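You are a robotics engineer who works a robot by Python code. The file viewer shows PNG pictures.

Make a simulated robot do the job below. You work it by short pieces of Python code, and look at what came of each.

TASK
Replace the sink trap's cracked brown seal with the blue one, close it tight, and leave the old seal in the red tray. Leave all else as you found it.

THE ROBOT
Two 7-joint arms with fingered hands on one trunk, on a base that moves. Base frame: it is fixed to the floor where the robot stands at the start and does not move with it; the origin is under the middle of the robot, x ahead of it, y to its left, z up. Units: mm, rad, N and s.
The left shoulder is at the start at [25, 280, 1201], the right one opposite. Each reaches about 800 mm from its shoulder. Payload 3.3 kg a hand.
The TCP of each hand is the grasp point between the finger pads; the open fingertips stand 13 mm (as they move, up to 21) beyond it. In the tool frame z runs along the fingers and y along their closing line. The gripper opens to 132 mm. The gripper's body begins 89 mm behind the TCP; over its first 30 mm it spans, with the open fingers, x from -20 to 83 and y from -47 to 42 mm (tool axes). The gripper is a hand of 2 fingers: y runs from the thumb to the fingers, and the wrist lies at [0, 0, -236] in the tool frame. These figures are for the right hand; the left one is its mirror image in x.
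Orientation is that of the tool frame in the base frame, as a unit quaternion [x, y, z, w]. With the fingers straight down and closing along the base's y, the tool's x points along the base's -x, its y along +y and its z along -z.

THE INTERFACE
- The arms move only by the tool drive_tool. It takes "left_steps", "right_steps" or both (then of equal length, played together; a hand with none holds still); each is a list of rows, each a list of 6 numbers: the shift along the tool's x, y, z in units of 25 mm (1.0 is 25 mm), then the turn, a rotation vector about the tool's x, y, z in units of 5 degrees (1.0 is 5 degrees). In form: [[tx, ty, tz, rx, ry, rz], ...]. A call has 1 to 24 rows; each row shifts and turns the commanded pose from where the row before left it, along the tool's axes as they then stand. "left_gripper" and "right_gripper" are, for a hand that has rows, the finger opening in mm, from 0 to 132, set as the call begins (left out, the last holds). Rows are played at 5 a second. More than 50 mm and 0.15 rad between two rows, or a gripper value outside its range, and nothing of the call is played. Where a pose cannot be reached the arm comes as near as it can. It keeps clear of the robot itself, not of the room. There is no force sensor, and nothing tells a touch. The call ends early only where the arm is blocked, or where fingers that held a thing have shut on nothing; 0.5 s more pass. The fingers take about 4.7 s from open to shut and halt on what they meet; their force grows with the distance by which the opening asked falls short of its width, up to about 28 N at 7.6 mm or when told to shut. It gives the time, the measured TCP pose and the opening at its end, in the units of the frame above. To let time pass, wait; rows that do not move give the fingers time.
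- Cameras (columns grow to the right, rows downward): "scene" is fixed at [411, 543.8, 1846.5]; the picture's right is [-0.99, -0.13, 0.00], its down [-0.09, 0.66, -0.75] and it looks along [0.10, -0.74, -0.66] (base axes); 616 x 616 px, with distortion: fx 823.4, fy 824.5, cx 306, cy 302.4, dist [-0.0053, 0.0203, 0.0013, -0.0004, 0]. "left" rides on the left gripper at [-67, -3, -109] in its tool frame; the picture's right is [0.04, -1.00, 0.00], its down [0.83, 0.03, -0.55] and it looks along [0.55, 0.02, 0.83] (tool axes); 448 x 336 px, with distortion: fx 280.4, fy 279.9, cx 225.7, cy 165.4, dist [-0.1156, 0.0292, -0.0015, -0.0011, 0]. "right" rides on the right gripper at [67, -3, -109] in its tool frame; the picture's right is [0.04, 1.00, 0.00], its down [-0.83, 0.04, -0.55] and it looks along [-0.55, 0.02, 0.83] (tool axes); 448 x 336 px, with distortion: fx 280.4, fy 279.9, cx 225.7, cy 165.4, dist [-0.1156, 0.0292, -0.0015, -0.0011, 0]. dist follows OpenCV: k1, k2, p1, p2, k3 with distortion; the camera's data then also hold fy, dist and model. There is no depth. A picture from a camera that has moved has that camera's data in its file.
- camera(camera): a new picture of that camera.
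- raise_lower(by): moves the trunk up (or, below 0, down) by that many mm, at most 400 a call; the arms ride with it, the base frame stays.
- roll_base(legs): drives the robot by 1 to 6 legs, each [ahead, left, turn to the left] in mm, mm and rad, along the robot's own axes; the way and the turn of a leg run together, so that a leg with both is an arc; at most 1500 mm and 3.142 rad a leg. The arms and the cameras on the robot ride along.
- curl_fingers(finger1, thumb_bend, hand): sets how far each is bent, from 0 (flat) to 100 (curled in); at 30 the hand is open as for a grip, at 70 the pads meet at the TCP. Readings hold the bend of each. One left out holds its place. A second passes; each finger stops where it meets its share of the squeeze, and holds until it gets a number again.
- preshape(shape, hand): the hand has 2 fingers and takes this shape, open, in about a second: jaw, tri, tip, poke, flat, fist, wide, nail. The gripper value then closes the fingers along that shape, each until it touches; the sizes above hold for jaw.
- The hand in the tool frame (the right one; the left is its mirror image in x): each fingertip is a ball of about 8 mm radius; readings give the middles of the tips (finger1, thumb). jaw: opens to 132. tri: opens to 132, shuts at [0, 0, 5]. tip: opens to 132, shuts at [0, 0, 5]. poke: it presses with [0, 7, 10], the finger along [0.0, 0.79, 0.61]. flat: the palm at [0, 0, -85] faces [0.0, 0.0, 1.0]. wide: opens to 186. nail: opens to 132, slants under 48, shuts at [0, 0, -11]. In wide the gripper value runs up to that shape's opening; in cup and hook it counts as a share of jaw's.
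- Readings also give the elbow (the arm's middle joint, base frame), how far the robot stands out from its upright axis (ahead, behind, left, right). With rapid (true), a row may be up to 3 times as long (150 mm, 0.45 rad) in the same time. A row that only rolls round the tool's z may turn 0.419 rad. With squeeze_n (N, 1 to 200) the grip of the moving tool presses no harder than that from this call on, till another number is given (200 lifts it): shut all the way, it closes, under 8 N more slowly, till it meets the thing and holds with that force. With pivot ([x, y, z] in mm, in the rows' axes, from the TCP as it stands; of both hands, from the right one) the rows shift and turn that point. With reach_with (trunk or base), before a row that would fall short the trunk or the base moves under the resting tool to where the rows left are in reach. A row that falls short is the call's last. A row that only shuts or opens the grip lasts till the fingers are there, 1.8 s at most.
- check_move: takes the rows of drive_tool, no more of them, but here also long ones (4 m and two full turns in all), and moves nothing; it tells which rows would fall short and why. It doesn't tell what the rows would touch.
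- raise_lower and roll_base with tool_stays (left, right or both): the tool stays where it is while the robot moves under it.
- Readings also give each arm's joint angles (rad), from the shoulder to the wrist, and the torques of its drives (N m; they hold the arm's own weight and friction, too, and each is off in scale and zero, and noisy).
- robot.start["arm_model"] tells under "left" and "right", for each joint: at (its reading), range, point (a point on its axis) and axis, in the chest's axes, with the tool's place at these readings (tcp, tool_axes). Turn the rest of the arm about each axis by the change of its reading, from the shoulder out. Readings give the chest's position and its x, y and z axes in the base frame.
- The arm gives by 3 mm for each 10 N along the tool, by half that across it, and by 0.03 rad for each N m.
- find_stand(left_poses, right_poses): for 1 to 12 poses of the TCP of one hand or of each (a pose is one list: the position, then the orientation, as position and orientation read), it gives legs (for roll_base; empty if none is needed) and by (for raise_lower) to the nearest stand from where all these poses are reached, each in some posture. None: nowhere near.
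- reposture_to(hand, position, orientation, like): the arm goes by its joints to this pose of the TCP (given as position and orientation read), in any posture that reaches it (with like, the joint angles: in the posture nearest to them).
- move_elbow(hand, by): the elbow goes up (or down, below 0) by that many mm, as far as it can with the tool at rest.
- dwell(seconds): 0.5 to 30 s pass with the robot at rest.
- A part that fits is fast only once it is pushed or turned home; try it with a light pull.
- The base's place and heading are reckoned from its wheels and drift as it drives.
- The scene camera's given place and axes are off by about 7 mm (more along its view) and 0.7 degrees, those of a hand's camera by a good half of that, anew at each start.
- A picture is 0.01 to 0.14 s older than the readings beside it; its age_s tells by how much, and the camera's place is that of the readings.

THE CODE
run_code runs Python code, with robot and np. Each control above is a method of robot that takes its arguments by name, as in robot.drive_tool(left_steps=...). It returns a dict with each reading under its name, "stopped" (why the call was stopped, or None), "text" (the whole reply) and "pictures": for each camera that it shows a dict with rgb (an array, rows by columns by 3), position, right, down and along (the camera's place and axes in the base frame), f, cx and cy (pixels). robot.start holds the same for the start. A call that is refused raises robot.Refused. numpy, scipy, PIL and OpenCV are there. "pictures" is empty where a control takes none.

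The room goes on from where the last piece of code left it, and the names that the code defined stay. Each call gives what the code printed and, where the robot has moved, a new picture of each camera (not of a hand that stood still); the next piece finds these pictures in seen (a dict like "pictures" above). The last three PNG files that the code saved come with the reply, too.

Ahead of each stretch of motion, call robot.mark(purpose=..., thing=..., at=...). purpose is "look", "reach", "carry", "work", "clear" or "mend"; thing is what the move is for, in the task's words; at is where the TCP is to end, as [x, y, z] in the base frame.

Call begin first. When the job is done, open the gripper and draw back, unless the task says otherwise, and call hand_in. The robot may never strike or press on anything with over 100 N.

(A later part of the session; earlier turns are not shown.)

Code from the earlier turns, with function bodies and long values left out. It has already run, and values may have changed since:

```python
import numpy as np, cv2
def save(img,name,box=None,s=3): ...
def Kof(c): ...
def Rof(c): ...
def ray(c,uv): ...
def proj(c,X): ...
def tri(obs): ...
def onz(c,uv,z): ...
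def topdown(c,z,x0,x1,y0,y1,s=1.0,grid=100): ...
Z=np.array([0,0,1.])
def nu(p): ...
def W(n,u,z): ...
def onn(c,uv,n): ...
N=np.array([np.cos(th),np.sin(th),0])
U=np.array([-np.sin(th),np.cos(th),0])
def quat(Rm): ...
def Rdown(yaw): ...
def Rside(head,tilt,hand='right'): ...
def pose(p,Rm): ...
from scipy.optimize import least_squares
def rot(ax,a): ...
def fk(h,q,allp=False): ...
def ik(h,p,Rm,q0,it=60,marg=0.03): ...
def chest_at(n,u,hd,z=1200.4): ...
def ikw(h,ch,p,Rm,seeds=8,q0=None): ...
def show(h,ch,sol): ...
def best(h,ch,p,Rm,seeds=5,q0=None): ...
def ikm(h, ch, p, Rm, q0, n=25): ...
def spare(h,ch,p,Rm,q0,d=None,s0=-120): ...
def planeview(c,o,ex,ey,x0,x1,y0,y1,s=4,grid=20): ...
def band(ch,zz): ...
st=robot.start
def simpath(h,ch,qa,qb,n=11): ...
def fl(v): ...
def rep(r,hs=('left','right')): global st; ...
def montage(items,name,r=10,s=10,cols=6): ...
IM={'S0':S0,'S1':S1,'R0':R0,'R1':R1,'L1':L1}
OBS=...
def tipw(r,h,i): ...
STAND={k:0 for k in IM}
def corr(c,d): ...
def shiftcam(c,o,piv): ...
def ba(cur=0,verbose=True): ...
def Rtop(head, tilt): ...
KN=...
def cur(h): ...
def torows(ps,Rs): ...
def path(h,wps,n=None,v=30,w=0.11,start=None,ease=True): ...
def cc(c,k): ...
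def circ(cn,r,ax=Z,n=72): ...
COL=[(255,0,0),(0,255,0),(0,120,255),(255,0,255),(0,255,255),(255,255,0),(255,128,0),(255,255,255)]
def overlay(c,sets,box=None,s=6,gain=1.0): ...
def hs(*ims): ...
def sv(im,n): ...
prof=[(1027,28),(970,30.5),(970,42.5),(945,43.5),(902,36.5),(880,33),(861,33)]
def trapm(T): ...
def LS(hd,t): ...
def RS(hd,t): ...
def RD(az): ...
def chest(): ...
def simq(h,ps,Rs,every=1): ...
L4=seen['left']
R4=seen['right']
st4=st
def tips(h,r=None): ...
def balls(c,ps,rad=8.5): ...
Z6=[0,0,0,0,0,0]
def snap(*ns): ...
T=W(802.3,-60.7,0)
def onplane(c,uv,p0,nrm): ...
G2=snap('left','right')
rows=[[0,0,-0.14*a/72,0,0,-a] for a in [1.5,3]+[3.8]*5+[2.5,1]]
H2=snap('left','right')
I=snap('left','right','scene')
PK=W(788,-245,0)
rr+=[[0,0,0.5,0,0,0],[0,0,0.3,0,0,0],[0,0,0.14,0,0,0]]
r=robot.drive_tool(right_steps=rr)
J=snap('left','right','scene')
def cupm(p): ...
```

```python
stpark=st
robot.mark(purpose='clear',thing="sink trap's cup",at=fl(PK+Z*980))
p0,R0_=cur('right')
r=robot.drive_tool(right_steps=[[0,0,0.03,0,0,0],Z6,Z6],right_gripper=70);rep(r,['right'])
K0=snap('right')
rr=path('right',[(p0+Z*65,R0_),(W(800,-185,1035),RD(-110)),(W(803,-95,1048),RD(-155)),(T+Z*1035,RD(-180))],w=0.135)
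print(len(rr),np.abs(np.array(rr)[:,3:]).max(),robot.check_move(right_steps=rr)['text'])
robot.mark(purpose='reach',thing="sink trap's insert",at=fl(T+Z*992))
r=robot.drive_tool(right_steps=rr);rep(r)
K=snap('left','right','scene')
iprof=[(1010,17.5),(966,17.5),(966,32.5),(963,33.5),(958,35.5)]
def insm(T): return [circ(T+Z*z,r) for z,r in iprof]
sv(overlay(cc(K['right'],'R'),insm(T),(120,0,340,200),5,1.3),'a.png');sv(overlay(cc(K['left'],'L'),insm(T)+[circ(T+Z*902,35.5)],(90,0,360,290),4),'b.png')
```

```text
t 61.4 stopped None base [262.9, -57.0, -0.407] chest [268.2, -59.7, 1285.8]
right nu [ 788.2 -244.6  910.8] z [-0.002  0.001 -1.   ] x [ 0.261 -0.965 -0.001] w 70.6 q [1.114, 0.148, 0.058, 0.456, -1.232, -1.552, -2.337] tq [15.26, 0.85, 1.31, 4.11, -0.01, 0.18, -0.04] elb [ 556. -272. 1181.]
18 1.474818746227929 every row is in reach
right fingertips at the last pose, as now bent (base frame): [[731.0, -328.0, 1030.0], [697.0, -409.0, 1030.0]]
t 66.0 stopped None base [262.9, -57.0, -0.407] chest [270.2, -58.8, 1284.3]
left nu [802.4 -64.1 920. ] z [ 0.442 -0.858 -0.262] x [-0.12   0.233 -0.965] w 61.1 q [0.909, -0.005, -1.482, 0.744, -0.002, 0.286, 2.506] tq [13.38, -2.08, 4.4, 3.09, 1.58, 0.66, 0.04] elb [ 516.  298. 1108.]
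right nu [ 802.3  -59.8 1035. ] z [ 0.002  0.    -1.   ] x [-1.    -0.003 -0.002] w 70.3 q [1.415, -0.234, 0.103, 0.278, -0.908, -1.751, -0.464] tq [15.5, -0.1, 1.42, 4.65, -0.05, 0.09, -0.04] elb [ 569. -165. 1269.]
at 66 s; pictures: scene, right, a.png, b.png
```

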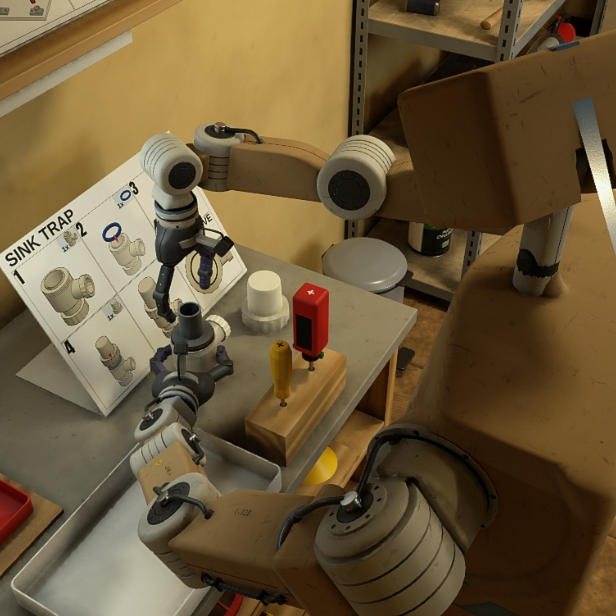

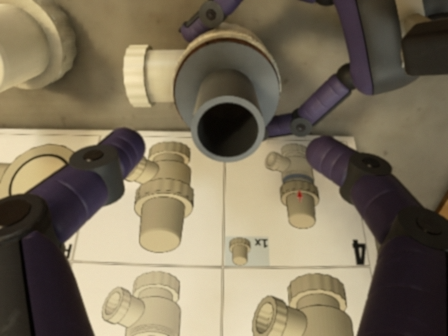

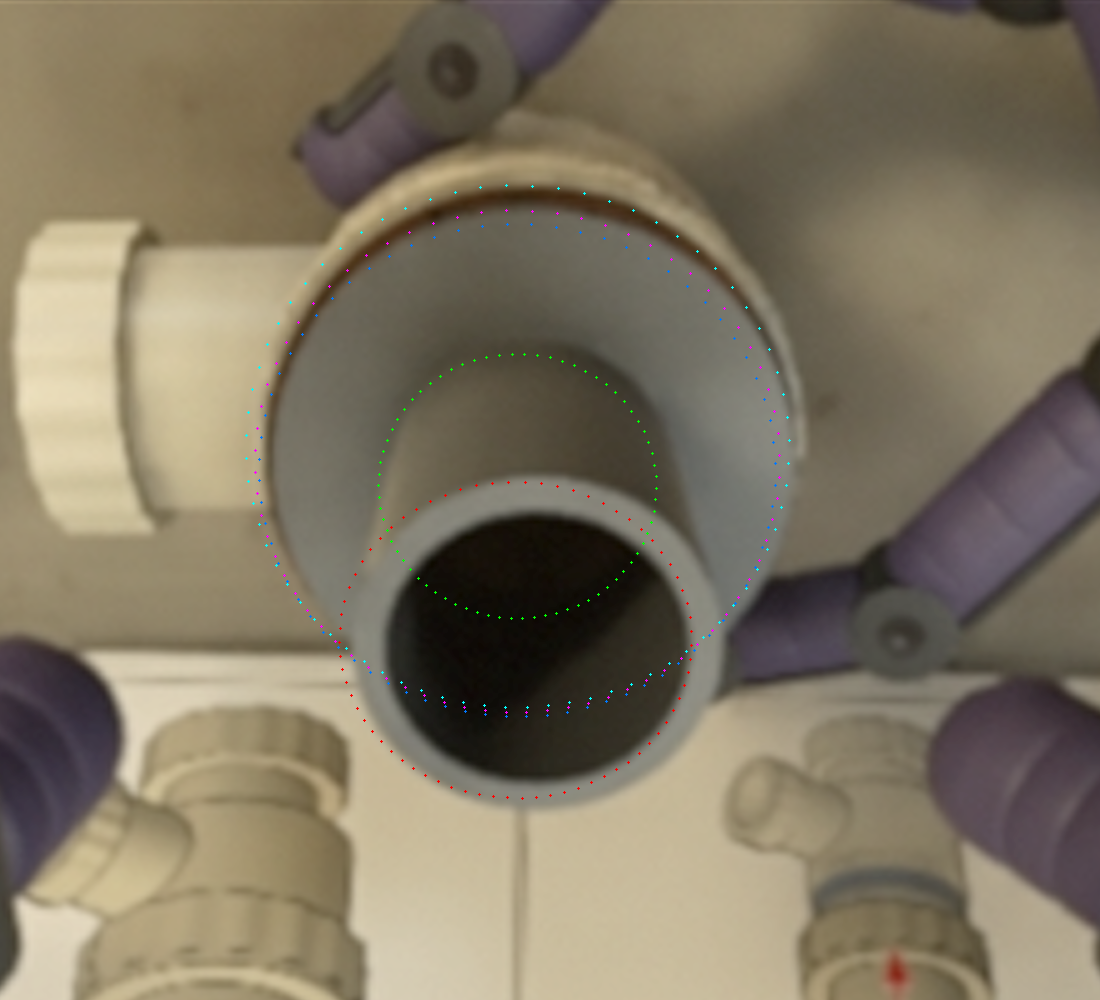

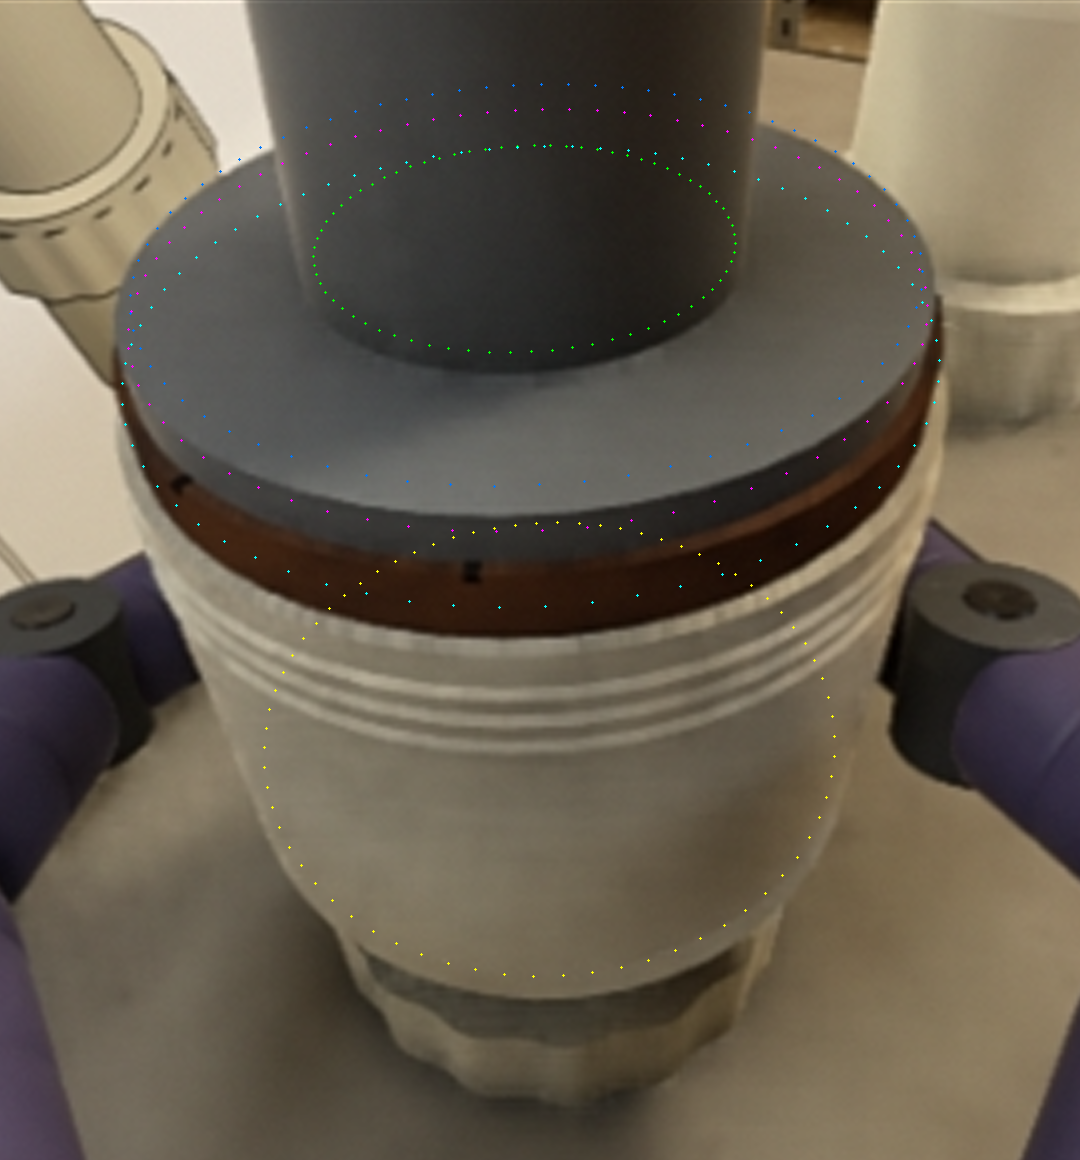

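```python
T=W(801.7,-59.3,0);stK=st
rr=path('right',[(T+Z*993,RD(180))],n=5)
r=robot.drive_tool(right_steps=rr,right_gripper=52);rep(r,['right'])
M0=snap('right','left')
r=robot.drive_tool(right_steps=[Z6],right_gripper=0);rep(r,['right']);stins=st
M1=snap('right','left')
robot.mark(purpose='carry',thing="sink trap's insert",at=fl(T+Z*1040))
r=robot.drive_tool(right_steps=[[0,0,-d/25,0,0,0] for d in (2,3,4,4)]);rep(r)
M2=snap('right','left')
sv(np.vstack([hs(overlay(M1['left'],[],None,1.5),overlay(M2['left'],[],None,1.5)),hs(overlay(M1['right'],[],None,1.5),overlay(M2['right'],[],None,1.5))]),'a.png')
```

```text
t 67.5 stopped None base [262.9, -57.0, -0.407] chest [270.1, -58.7, 1284.3]
right nu [801.3 -61.5 992.7] z [-0.002 -0.    -1.   ] x [-1.     0.003  0.002] w 51.6 q [1.326, -0.223, 0.01, 0.309, -0.852, -1.662, -0.506] tq [15.26, -1.39, 1.44, 4.72, -0.07, 0.04, -0.07] elb [ 566. -164. 1241.]
t 68.9 stopped None base [262.9, -57.0, -0.407] chest [270.2, -58.7, 1284.3]
right nu [801.5 -60.4 991.8] z [-0.002  0.002 -1.   ] x [-1.     0.006  0.002] w 31.7 q [1.325, -0.223, 0.007, 0.307, -0.84, -1.656, -0.517] tq [15.45, -0.97, 1.38, 4.74, -0.05, 0.11, -0.02] elb [ 566. -164. 1241.]
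t 70.0 stopped None base [262.9, -57.0, -0.407] chest [270.2, -58.7, 1284.3]
left nu [802.4 -64.1 920. ] z [ 0.442 -0.858 -0.262] x [-0.12   0.233 -0.965] w 61.1 q [0.909, -0.005, -1.482, 0.744, -0.002, 0.284, 2.506] tq [13.36, -2.81, 4.39, 2.68, 1.57, 0.69, 0.04] elb [ 516.  298. 1108.]
right nu [ 800.6  -60.2 1005.7] z [ 0.002  0.    -1.   ] x [-1.     0.003 -0.002] w 31.8 q [1.351, -0.227, 0.038, 0.302, -0.876, -1.688, -0.485] tq [15.82, -0.52, 1.49, 4.45, 0.0, 0.0, -0.02] elb [ 566. -165. 1248.]
at 70 s; pictures: scene, right, a.png
```

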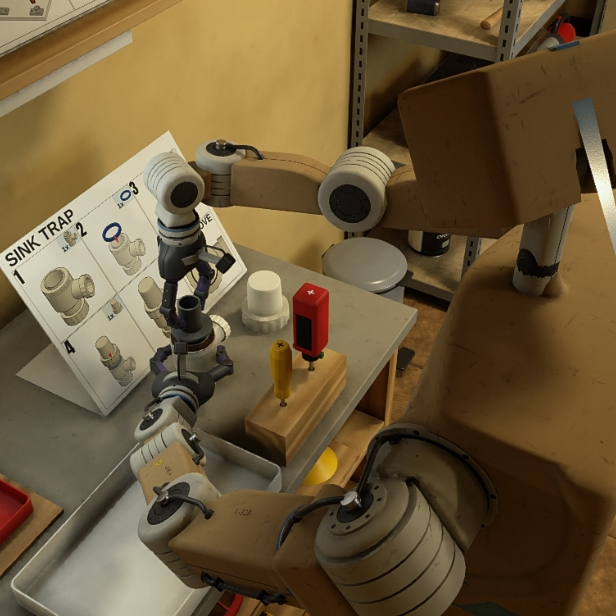

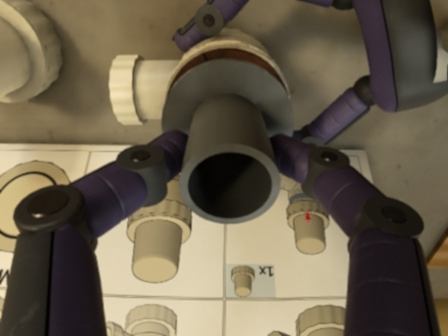

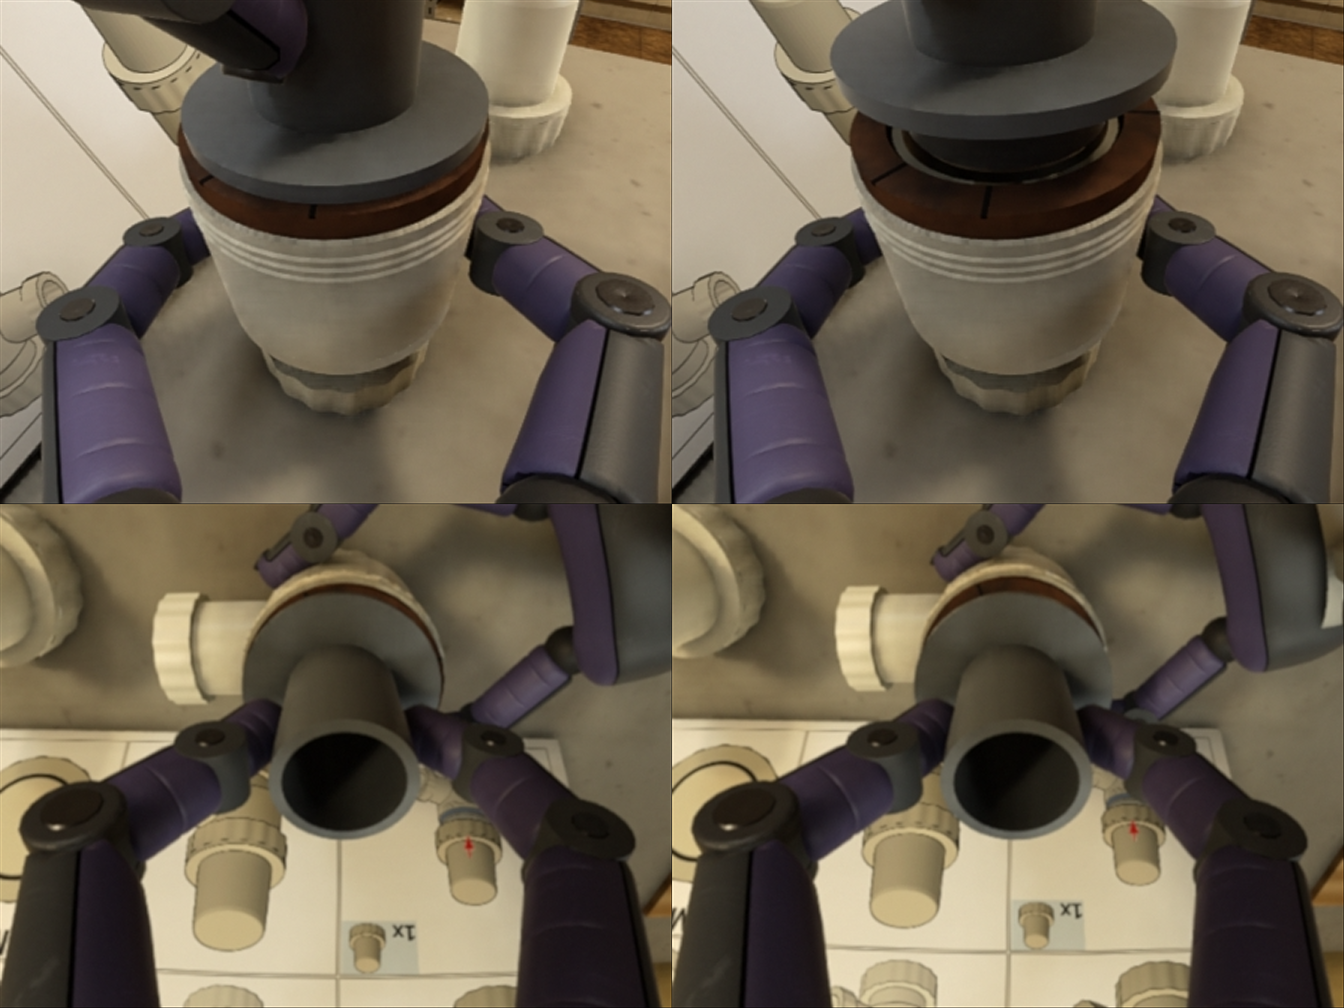

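```python
p0,R0_=cur('right')
WAIT=W(803,-175,1050)
rr=path('right',[(p0+Z*22,RD(180)),(W(803,-110,1047),RD(180)),(WAIT,RD(175))],n=8)
print(robot.check_move(right_steps=rr)['text'])
robot.mark(purpose='carry',thing="sink trap's insert",at=fl(WAIT))
r=robot.drive_tool(right_steps=rr);rep(r);stN=st
N1=snap('right','left','scene')
sprof=[(962.5,34),(962.5,25),(957.5,34),(957.5,35.7),(902,35.7)]
def sealm(T): return [circ(T+Z*z,r) for z,r in sprof]
sv(overlay(cc(N1['left'],'L'),sealm(T),(100,20,350,290),4.5,1.3),'a.png');sv(overlay(cc(N1['right'],'R'),sealm(T),(290,20,448,170),7,1.3),'b.png');sv(overlay(cc(N1['scene'],'S'),sealm(T),(140,230,300,400),6,1.3),'c.png')
```

```text
every row is in reach
right fingertips at the last pose, as now bent (base frame): [[682.0, -455.0, 1045.0], [661.0, -493.0, 1046.0]]
t 72.7 stopped None base [262.9, -57.0, -0.407] chest [269.3, -59.9, 1284.9]
left nu [802.4 -64.5 920. ] z [ 0.443 -0.858 -0.261] x [-0.119  0.232 -0.965] w 61.1 q [0.909, -0.005, -1.482, 0.745, -0.002, 0.284, 2.506] tq [13.36, -2.51, 4.38, 3.02, 1.5, 0.62, 0.04] elb [ 516.  298. 1108.]
right nu [ 803.1 -175.2 1050.5] z [-0.007  0.003 -1.   ] x [-0.996  0.085  0.007] w 31.8 q [1.482, 0.003, 0.262, 0.173, -1.302, -1.838, -0.225] tq [15.88, -0.22, 1.25, 4.51, 0.0, 0.17, -0.04] elb [ 577. -238. 1285.]
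at 73 s; pictures: scene, right, a.png, b.png, c.png
```

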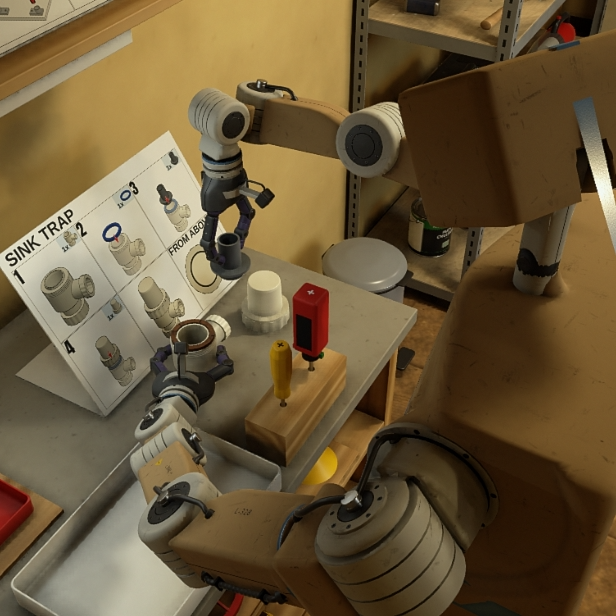

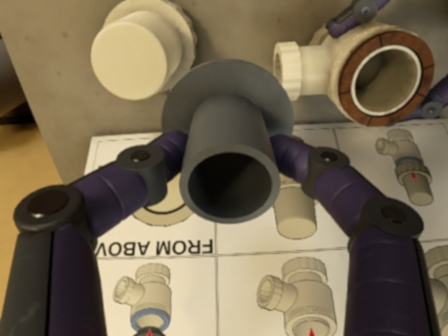

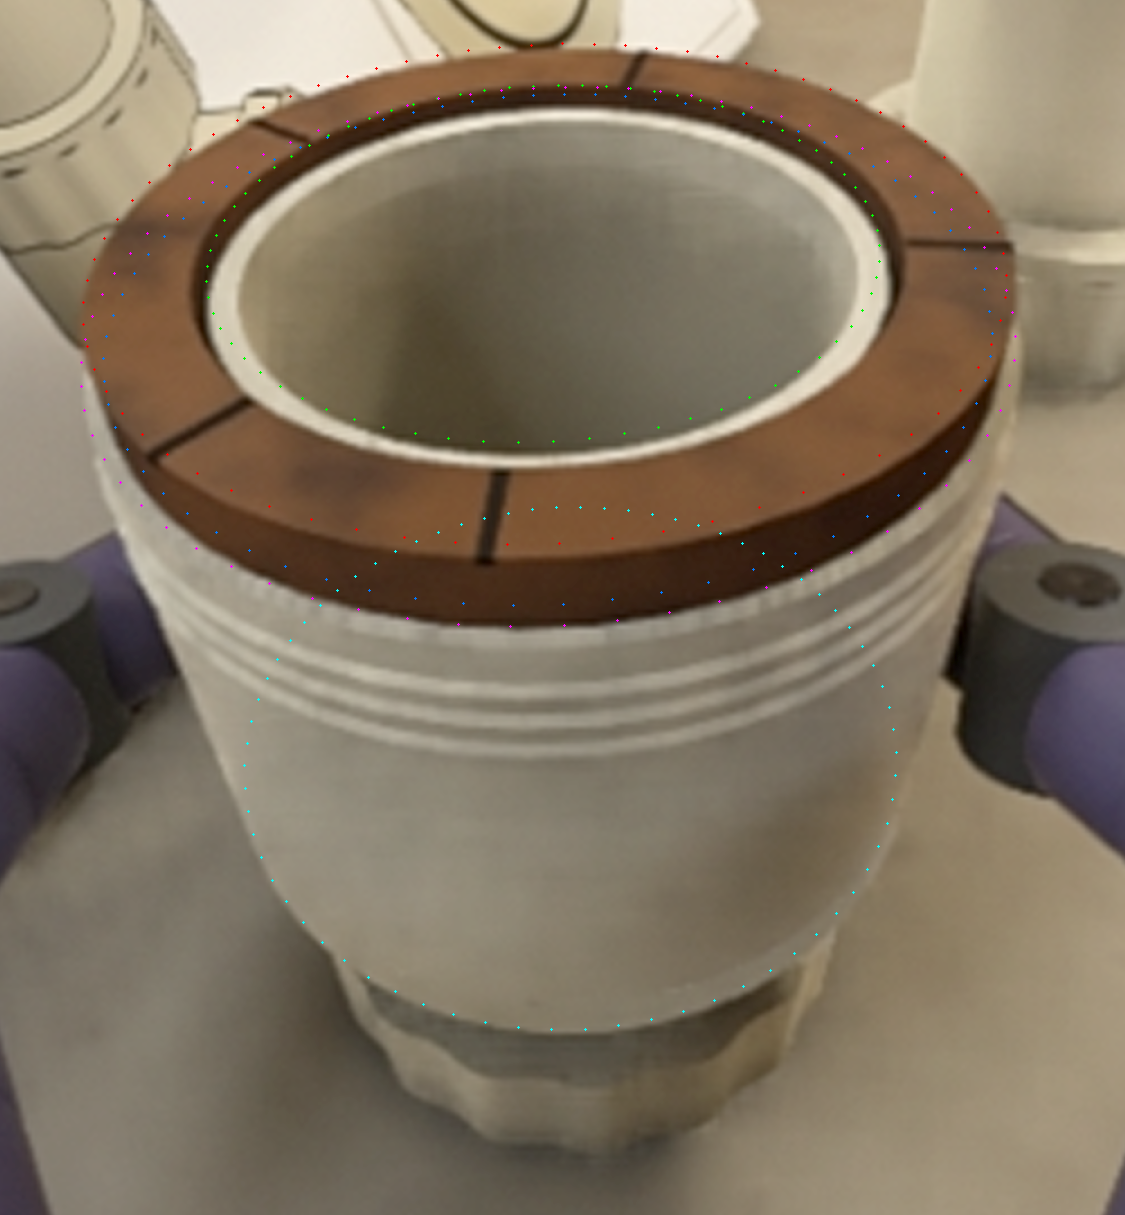

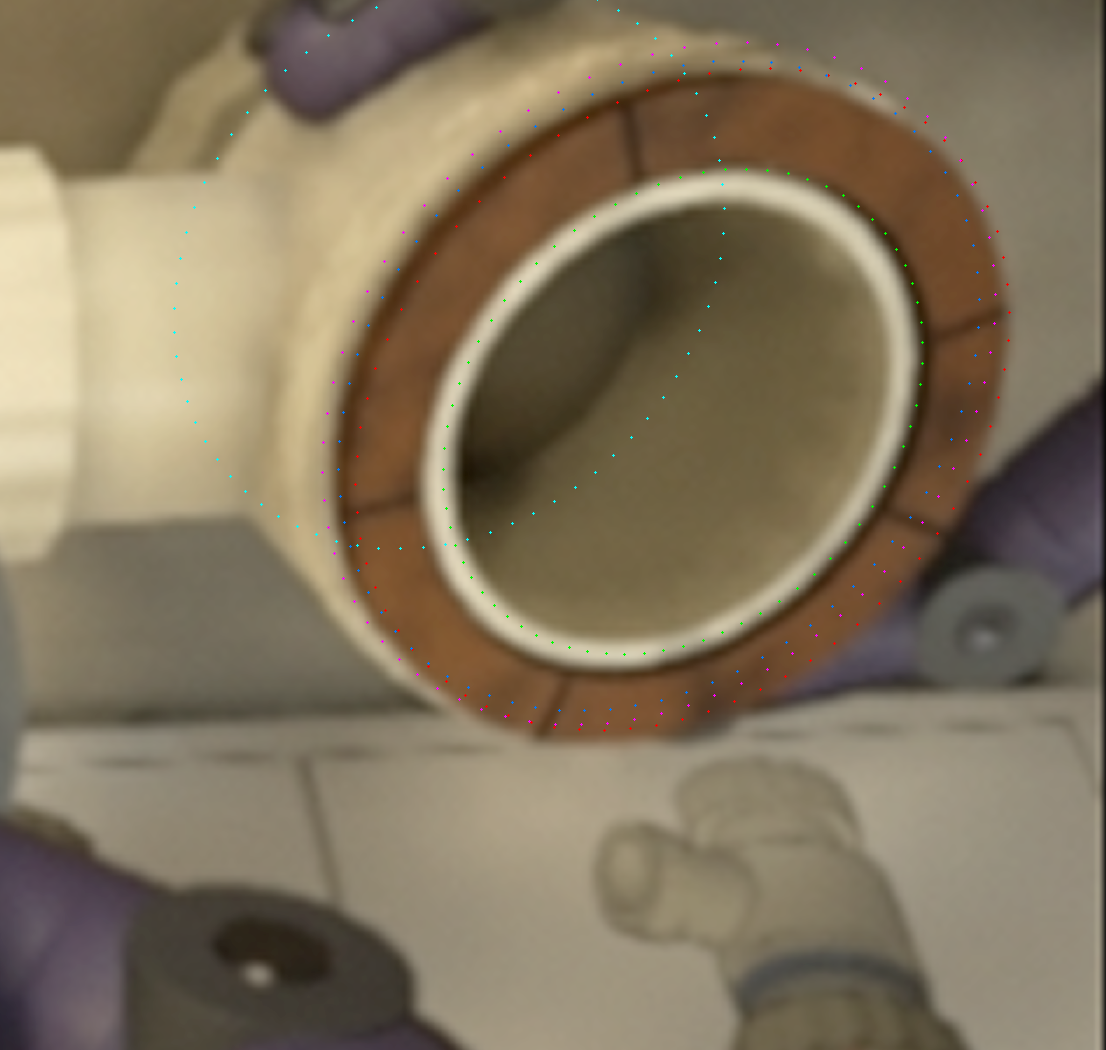

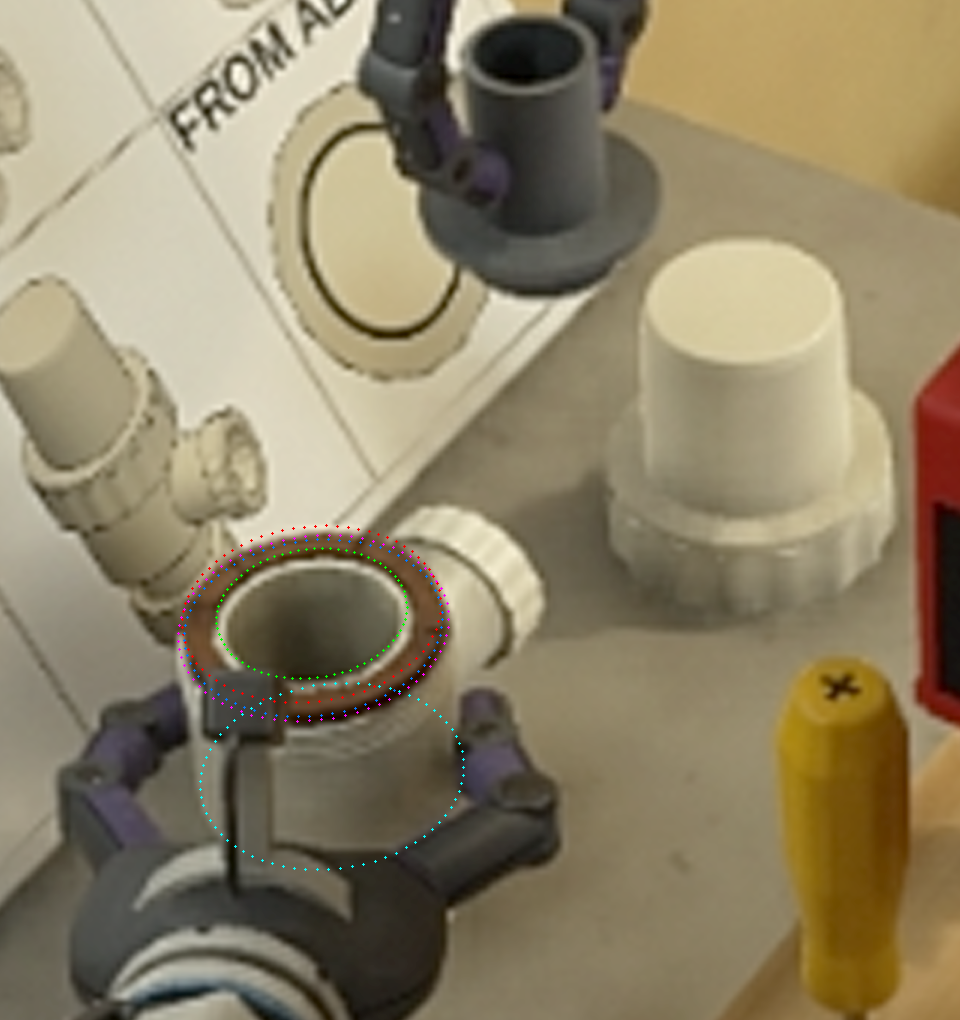

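```python
IM['LN']=N1['left'];IM['RN']=N1['right'];STAND['LN']=1;STAND['RN']=1
Lp=dict(Ao=(150,459),Ai=(247,399),Bo=(485,563),Bi=(500,470),Co=(1012,245),Ci=(903,243),Do=(643,53),Di=(625,88),Eo=(255,119),Ei=(311,142))
Rp=dict(Co=(624,100),Ci=(638,180),Bo=(1003,314),Bi=(933,336),Ao=(943,532),Ai=(890,511),Eo=(542,737),Ei=(566,675),Do=(352,515),Di=(420,502))
for k in Lp: OBS[k]={'LN':(100+Lp[k][0]/4.5,20+Lp[k][1]/4.5),'RN':(290+Rp[k][0]/7,20+Rp[k][1]/7)}
IM['R4']=R4;IM['L4']=L4;STAND['R4']=1;STAND['L4']=1
OBS['hole1']['R4']=(314.7,212.2);OBS['hole2']['R4']=(244.3,228.2);OBS['cardbl']['R4']=(64.5,28.8)
OBS['cardbr']['RN']=(91.5,136);OBS['cardbr']['LN']=(100+760/4.5,20+22/4.5);OBS['cardbl']['L4']=(13,208)
OBS['ring']['RN']=(1,1);del OBS['ring']['RN'];del OBS['cardbl']['L4']
montage([(k+' '+i,IM[i],uv) for k,o in OBS.items() for i,uv in o.items() if i in('R4','L4','LN','RN')],'a.png')
KN+= [('L4',tipw(st4,'left',0),(106.2,149.3)),('L4',tipw(st4,'left',1),(354.5,141.5))]
C,cams,ZT,XP=ba(cur=1)
```

```text
cost 21.619293556990023 table z 862.6139193808386 {0: array([ 0.371,  0.01 , -0.001])}
S [ -3.936  -1.952 -13.908] [0.524 0.238 0.267]
L [-1.346  1.936 -0.957] [-0.032 -0.049 -0.521]
R [ 0.393 -1.316  9.074] [-0.505  0.127  0.019]
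cardbl [876.2  85.7 864.4] {'S1': [0.1, -0.1], 'L1': [-0.2, -1.1], 'L2': [0.1, 0.5], 'R4': [0.1, -0.2]}
cardbase [1066.7   90.6  863.7] {'S1': [0.1, 0.3], 'L1': [0.2, 0.2], 'L2': [-0.1, -0.4]}
cardbr [ 882.2 -333.5  865.6] {'S1': [0.6, -0.0], 'R0': [-0.1, 0.0], 'R1': [-0.1, 0.3], 'R3': [-0.0, -0.2], 'RN': [0.1, -0.3], 'LN': [-0.2, 0.1]}
boardbr [1067.6  251.1  868.8] {'L1': [0.2, 0.3], 'R0': [-0.1, 0.3], 'R1': [-0.1, -0.1], 'L2': [-0.2, 0.0]}
boardfr [812.  251.3 868.6] {'S1': [-0.3, 0.0], 'R1': [0.5, -0.1], 'L2': [0.3, -0.0]}
corner [ 557.  -399.1  861.6] {'S1': [0.0, -0.0], 'R0': [-0.5, 0.3], 'R1': [0.3, -0.1], 'R3': [-0.1, 0.2]}
plus [ 615.7 -112.6 1087. ] {'S1': [0.2, 0.2], 'R0': [-0.0, -0.0], 'R1': [0.0, 0.2], 'R2': [0.0, 0.0]}
ycross [ 613.6  -24.7 1056.4] {'S1': [0.4, 0.1], 'R0': [0.2, 0.2], 'R1': [-0.2, -0.1], 'R2': [0.1, -0.2]}
top [ 801.7  -59.9 1027.7] {'S1': [0.0, 0.0], 'R0': [-0.1, -0.0], 'R1': [0.1, 0.1]}
circ [ 913.9 -241.   921.3] {'S1': [-0.1, -0.2], 'R0': [0.1, -0.3], 'R1': [0.0, 0.1], 'R3': [0.0, 0.0]}
ring [ 990.4 -109.8 1058.2] {'S1': [-0.0, -0.1], 'R1': [0.1, -0.1]}
hole1 [ 614.1 -112.5  931.2] {'S1': [-0.0, -0.2], 'R0': [-0.1, -0.1], 'R3': [0.2, -0.2], 'R4': [-0.2, 0.2]}
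hole2 [614.5 -27.5 931.2] {'S1': [-0.3, 0.0], 'R0': [0.0, -0.2], 'R1': [-0.1, -0.0], 'R3': [0.0, 0.2], 'R4': [-0.1, 0.0]}
blockbl [649.7  24.1 928. ] {'S1': [-0.5, 0.0], 'R2': [0.1, 0.3]}
Ao [813.  -26.3 961.6] {'LN': [0.1, 0.0], 'RN': [0.1, 0.3]}
Ai [810.5 -33.5 962. ] {'LN': [0.1, 0.1], 'RN': [0.1, 0.5]}
Bo [789.2 -27.5 961.1] {'LN': [-0.2, -0.1], 'RN': [-0.1, -0.9]}
Bi [792.  -34.5 961.7] {'LN': [0.0, 0.0], 'RN': [0.0, 0.1]}
Co [769.8 -72.8 962.2] {'LN': [0.1, 0.0], 'RN': [0.0, 0.2]}
Ci [777.2 -69.6 962. ] {'LN': [0.2, 0.1], 'RN': [0.0, 0.6]}
Do [809.3 -92.7 961.9] {'LN': [-0.2, -0.1], 'RN': [-0.1, -0.4]}
Di [807.9 -85.7 961.7] {'LN': [-0.3, -0.1], 'RN': [-0.1, -0.8]}
Eo [835.1 -66.9 962.1] {'LN': [-0.1, -0.0], 'RN': [-0.1, -0.2]}
Ei [828.1 -65.5 961.8] {'LN': [-0.0, -0.0], 'RN': [-0.0, -0.0]}
at 73 s; pictures: a.png
```

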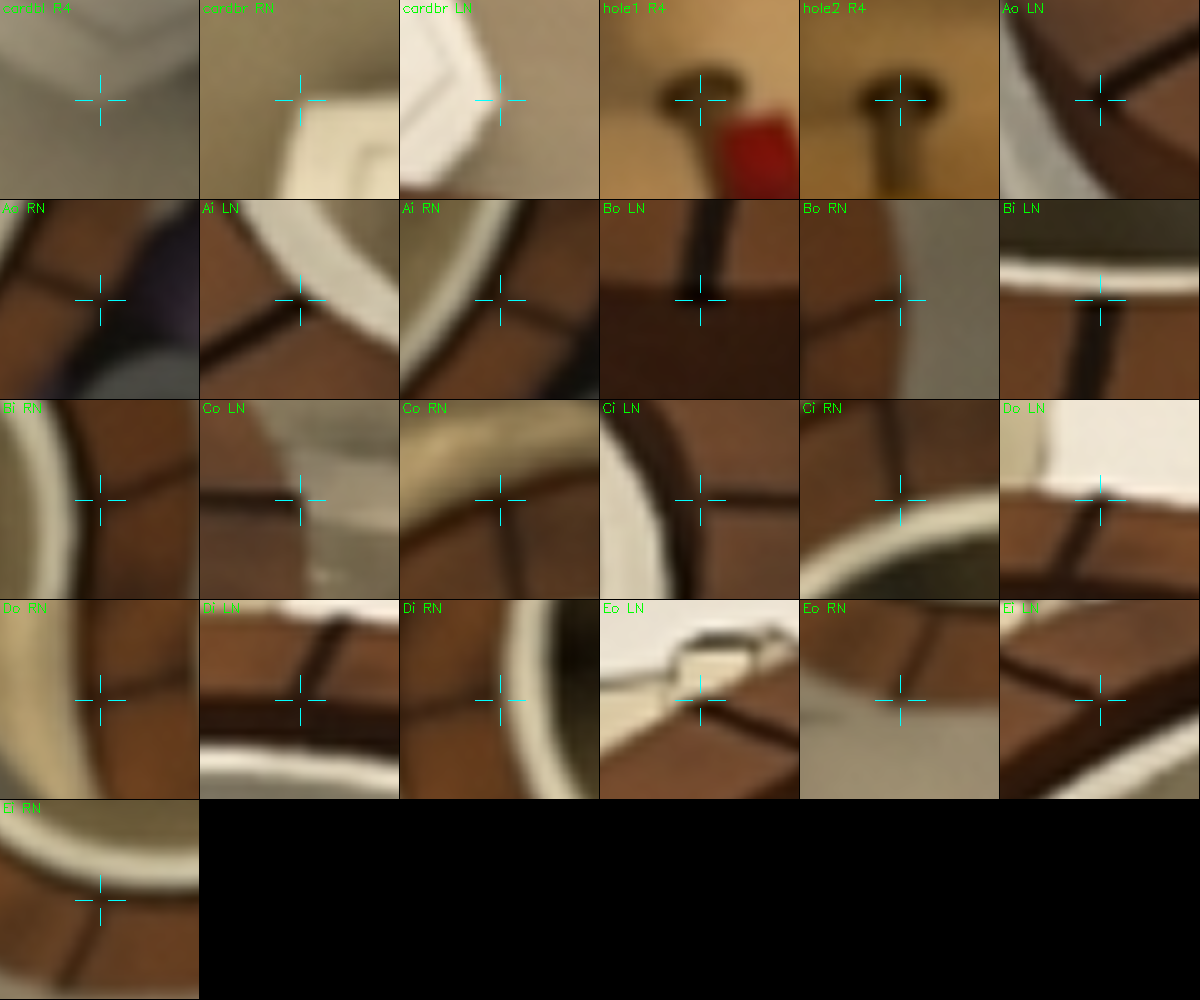

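```python
from scipy.ndimage import map_coordinates,gaussian_filter
def arc(cn,r,a0=0,a1=360,n=60):
    t=np.radians(np.linspace(a0,a1,n));return np.array(cn)+r*(np.cos(t)[:,None]*N+np.sin(t)[:,None]*U)
def edges(c,Pts,feat,sign,w=3,thr=0):
    # along an anticlockwise arc seen from above; sign=+1: feature rises outward
    uv=proj(c,Pts);tg=np.gradient(uv,axis=0);tg/=np.linalg.norm(tg,axis=1)[:,None];nr=np.c_[-tg[:,1],tg[:,0]]
    s=np.arange(-w,w+.01,.1);out=[]
    for p,n_ in zip(uv,nr):
        q=p+s[:,None]*n_
        if q.min()<1 or q[:,0].max()>feat.shape[1]-2 or q[:,1].max()>feat.shape[0]-2: continue
        g=sign*np.gradient(map_coordinates(feat,[q[:,1],q[:,0]],order=3,prefilter=False))*10;k=g.argmax()
        if 1<k<len(s)-2 and g[k]>thr: out.append(q[k])
    return np.array(out).reshape(-1,2)
def cres(c,e,cn,r):
    uv=proj(c,arc(cn,r,0,360,361));tg=np.gradient(uv,axis=0);tg/=np.linalg.norm(tg,axis=1)[:,None];nr=np.c_[-tg[:,1],tg[:,0]]
    k=((e[:,None]-uv[None])**2).sum(-1).argmin(1);return ((e-uv[k])*nr[k]).sum(1)
def lum(c): return c['rgb'].astype(float).mean(2)
def dots(im,es,box,s):
    for j,e in enumerate(es):
        for uv in e: cv2.circle(im,(int(round((uv[0]-box[0])*s)),int(round((uv[1]-box[1])*s))),2,COL[j%8],-1)
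    return im
cl=cams['LN'];cr=cams['RN'];fL=lum(cl);fR=lum(cr)
E_=[('so',cl,edges(cl,arc(T+Z*961.8,34.2,-170,45),fL,1,3,4)),
 ('sb',cl,edges(cl,arc(T+Z*956.5,34.2,70,165),fL,1,4,4)),
 ('so',cl,edges(cl,arc(T+Z*961.8,34.2,80,165),fL,-1,3,2)),
 ('si',cl,edges(cl,arc(T+Z*961.8,26.2,-160,40),fL,1,2.5,2)),
 ('si',cl,edges(cl,arc(T+Z*961.8,26.2,80,165),fL,-1,2.5,4)),
 ('lo',cl,edges(cl,arc(T+Z*960.5,25.3,-160,40),fL,-1,2.5,4)),
 ('li',cl,edges(cl,arc(T+Z*960.5,23.2,0,360,80),fL,1,2.5,3)),
 ('so',cr,edges(cr,arc(T+Z*961.8,34.2,90,160,20),fR,1,2.5,3)),
 ('so',cr,edges(cr,arc(T+Z*961.8,34.2,-15,25,12),fR,1,2.5,3)),
 ('li',cr,edges(cr,arc(T+Z*960.5,23.2,0,360,60),fR,1,2.5,3))]
def f(x):
    Tt=W(x[0],x[1],0);d=dict(so=(961.8,x[2]),sb=(x[3],x[2]),si=(961.8,x[4]),lo=(x[5],x[6]),li=(x[5],x[7]))
    return np.concatenate([cres(c,e,Tt+Z*d[k][0],d[k][1]) for k,c,e in E_])
s=least_squares(f,[801.7,-59.3,34.2,956.5,26.2,960.5,25.3,23.2],loss='soft_l1',f_scale=0.4,diff_step=1e-4);print(s.x,np.std(s.fun))
box=(100,20,350,200);sv(dots(overlay(cl,[arc(W(s.x[0],s.x[1],s.x[3]),35.5,0,360,90)],box,5),[e for k,c,e in E_ if c is cl],box,5),'a.png')
RSL=LS(-48,38)
def tcpfor(cn,Rm): return np.array(cn)-Rm[:,2]*4.5
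a=path('left',[(tcpfor(T+Z*962,RSL),RSL)],n=4)
RT=LS(-3,38);b=path('left',[(tcpfor(T+Z*1000,RSL),RSL),(W(888,340,950),RT),(W(888,340,885),RT)],n=10,start=(tcpfor(T+Z*962,RSL),RSL))
RB=LS(5,38);d=path('left',[(W(888,340,950),RT),(W(883,499,930),RB),(W(883,499,880),RB)],n=8,start=(W(888,340,885),RT))
print(robot.check_move(left_steps=a+b+d)['text'])
```

```text
[802.09  -59.558  34.718 955.81   26.744 959.888  25.835  23.487] 0.33266829089060573
every row is in reach
left fingertips at the last pose, as now bent (base frame): [[1022.0, 154.0, 877.0], [997.0, 79.0, 877.0]]
at 73 s; pictures: scene, a.png
```

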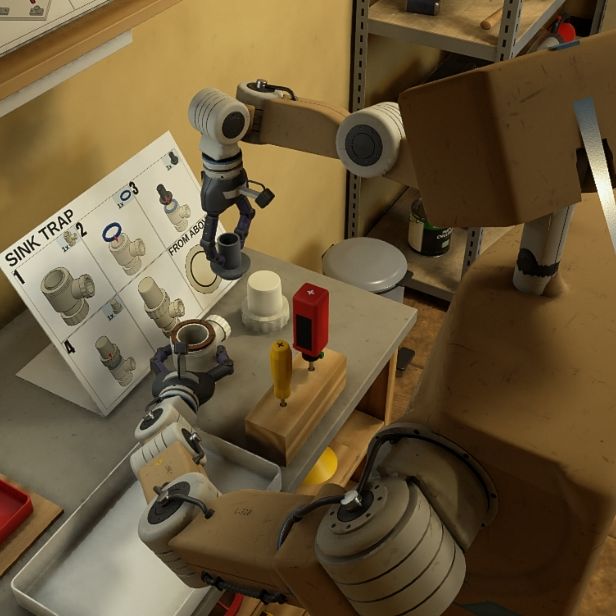

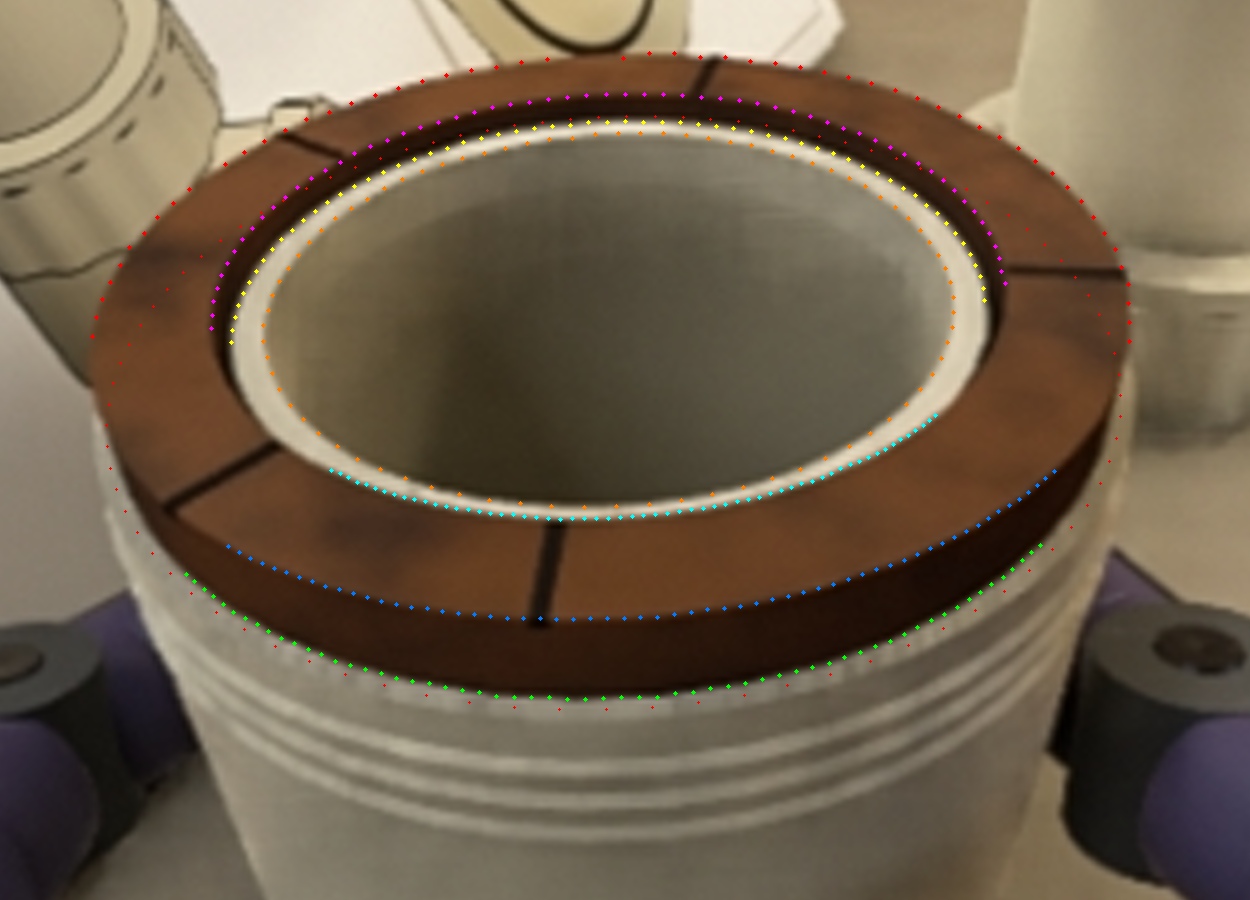

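```python
T=W(802.0,-59.5,0)
sprof=[(961.8,34.7),(961.8,26.7),(955.8,34.7),(959.9,23.5)]
p0,R0_=cur('left');pS=tcpfor(T+Z*961,RSL)
Rm1=LS(-58,27)
rl=[Z6]*3+path('left',[(tcpfor(T+Z*948,Rm1),Rm1),(pS,RSL)],n=8)
print(robot.check_move(left_steps=rl)['text'])
robot.mark(purpose='reach',thing='cracked brown seal',at=fl(pS))
r=robot.drive_tool(left_steps=rl,left_gripper=88);rep(r);stO=st
O=snap('right','left','scene');print([nu(t) for t in tips('left')],st['left_fingertips'])
c=cc(O['left'],'L');sv(overlay(c,sealm(T)+[balls(c,tips('left'),8)],(70,40,400,270),4,1.3),'a.png');c=cc(O['right'],'R');sv(overlay(c,sealm(T)+[balls(c,tips('left'),8)],(290,0,448,170),6,1.3),'b.png')
```

```text
every row is in reach
left fingertips at the last pose, as now bent (base frame): [[753.0, -353.0, 960.0], [678.0, -379.0, 961.0]]
t 76.2 stopped None base [262.9, -57.0, -0.407] chest [269.3, -59.9, 1285.3]
left nu [797.8 -55.9 964.4] z [ 0.532 -0.581 -0.616] x [-0.416  0.454 -0.788] w 86.7 q [0.988, 0.012, -1.168, 1.199, -0.539, -0.592, 2.676] tq [13.52, -2.8, 5.09, 3.65, 1.07, 0.3, 0.04] elb [ 536.  307. 1131.]
right nu [ 803.1 -175.2 1050.4] z [-0.005  0.003 -1.   ] x [-0.996  0.085  0.005] w 31.8 q [1.48, 0.003, 0.262, 0.175, -1.302, -1.838, -0.225] tq [16.07, 0.21, 1.08, 4.28, -0.02, 0.11, -0.06] elb [ 577. -238. 1285.]
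[array([839.149, -23.081, 962.016]), array([760.789, -93.725, 962.251])] [[-0.4, 52.7, 4.4], [-0.1, -52.8, 3.6]]
at 76 s; pictures: scene, left, a.png, b.png
```

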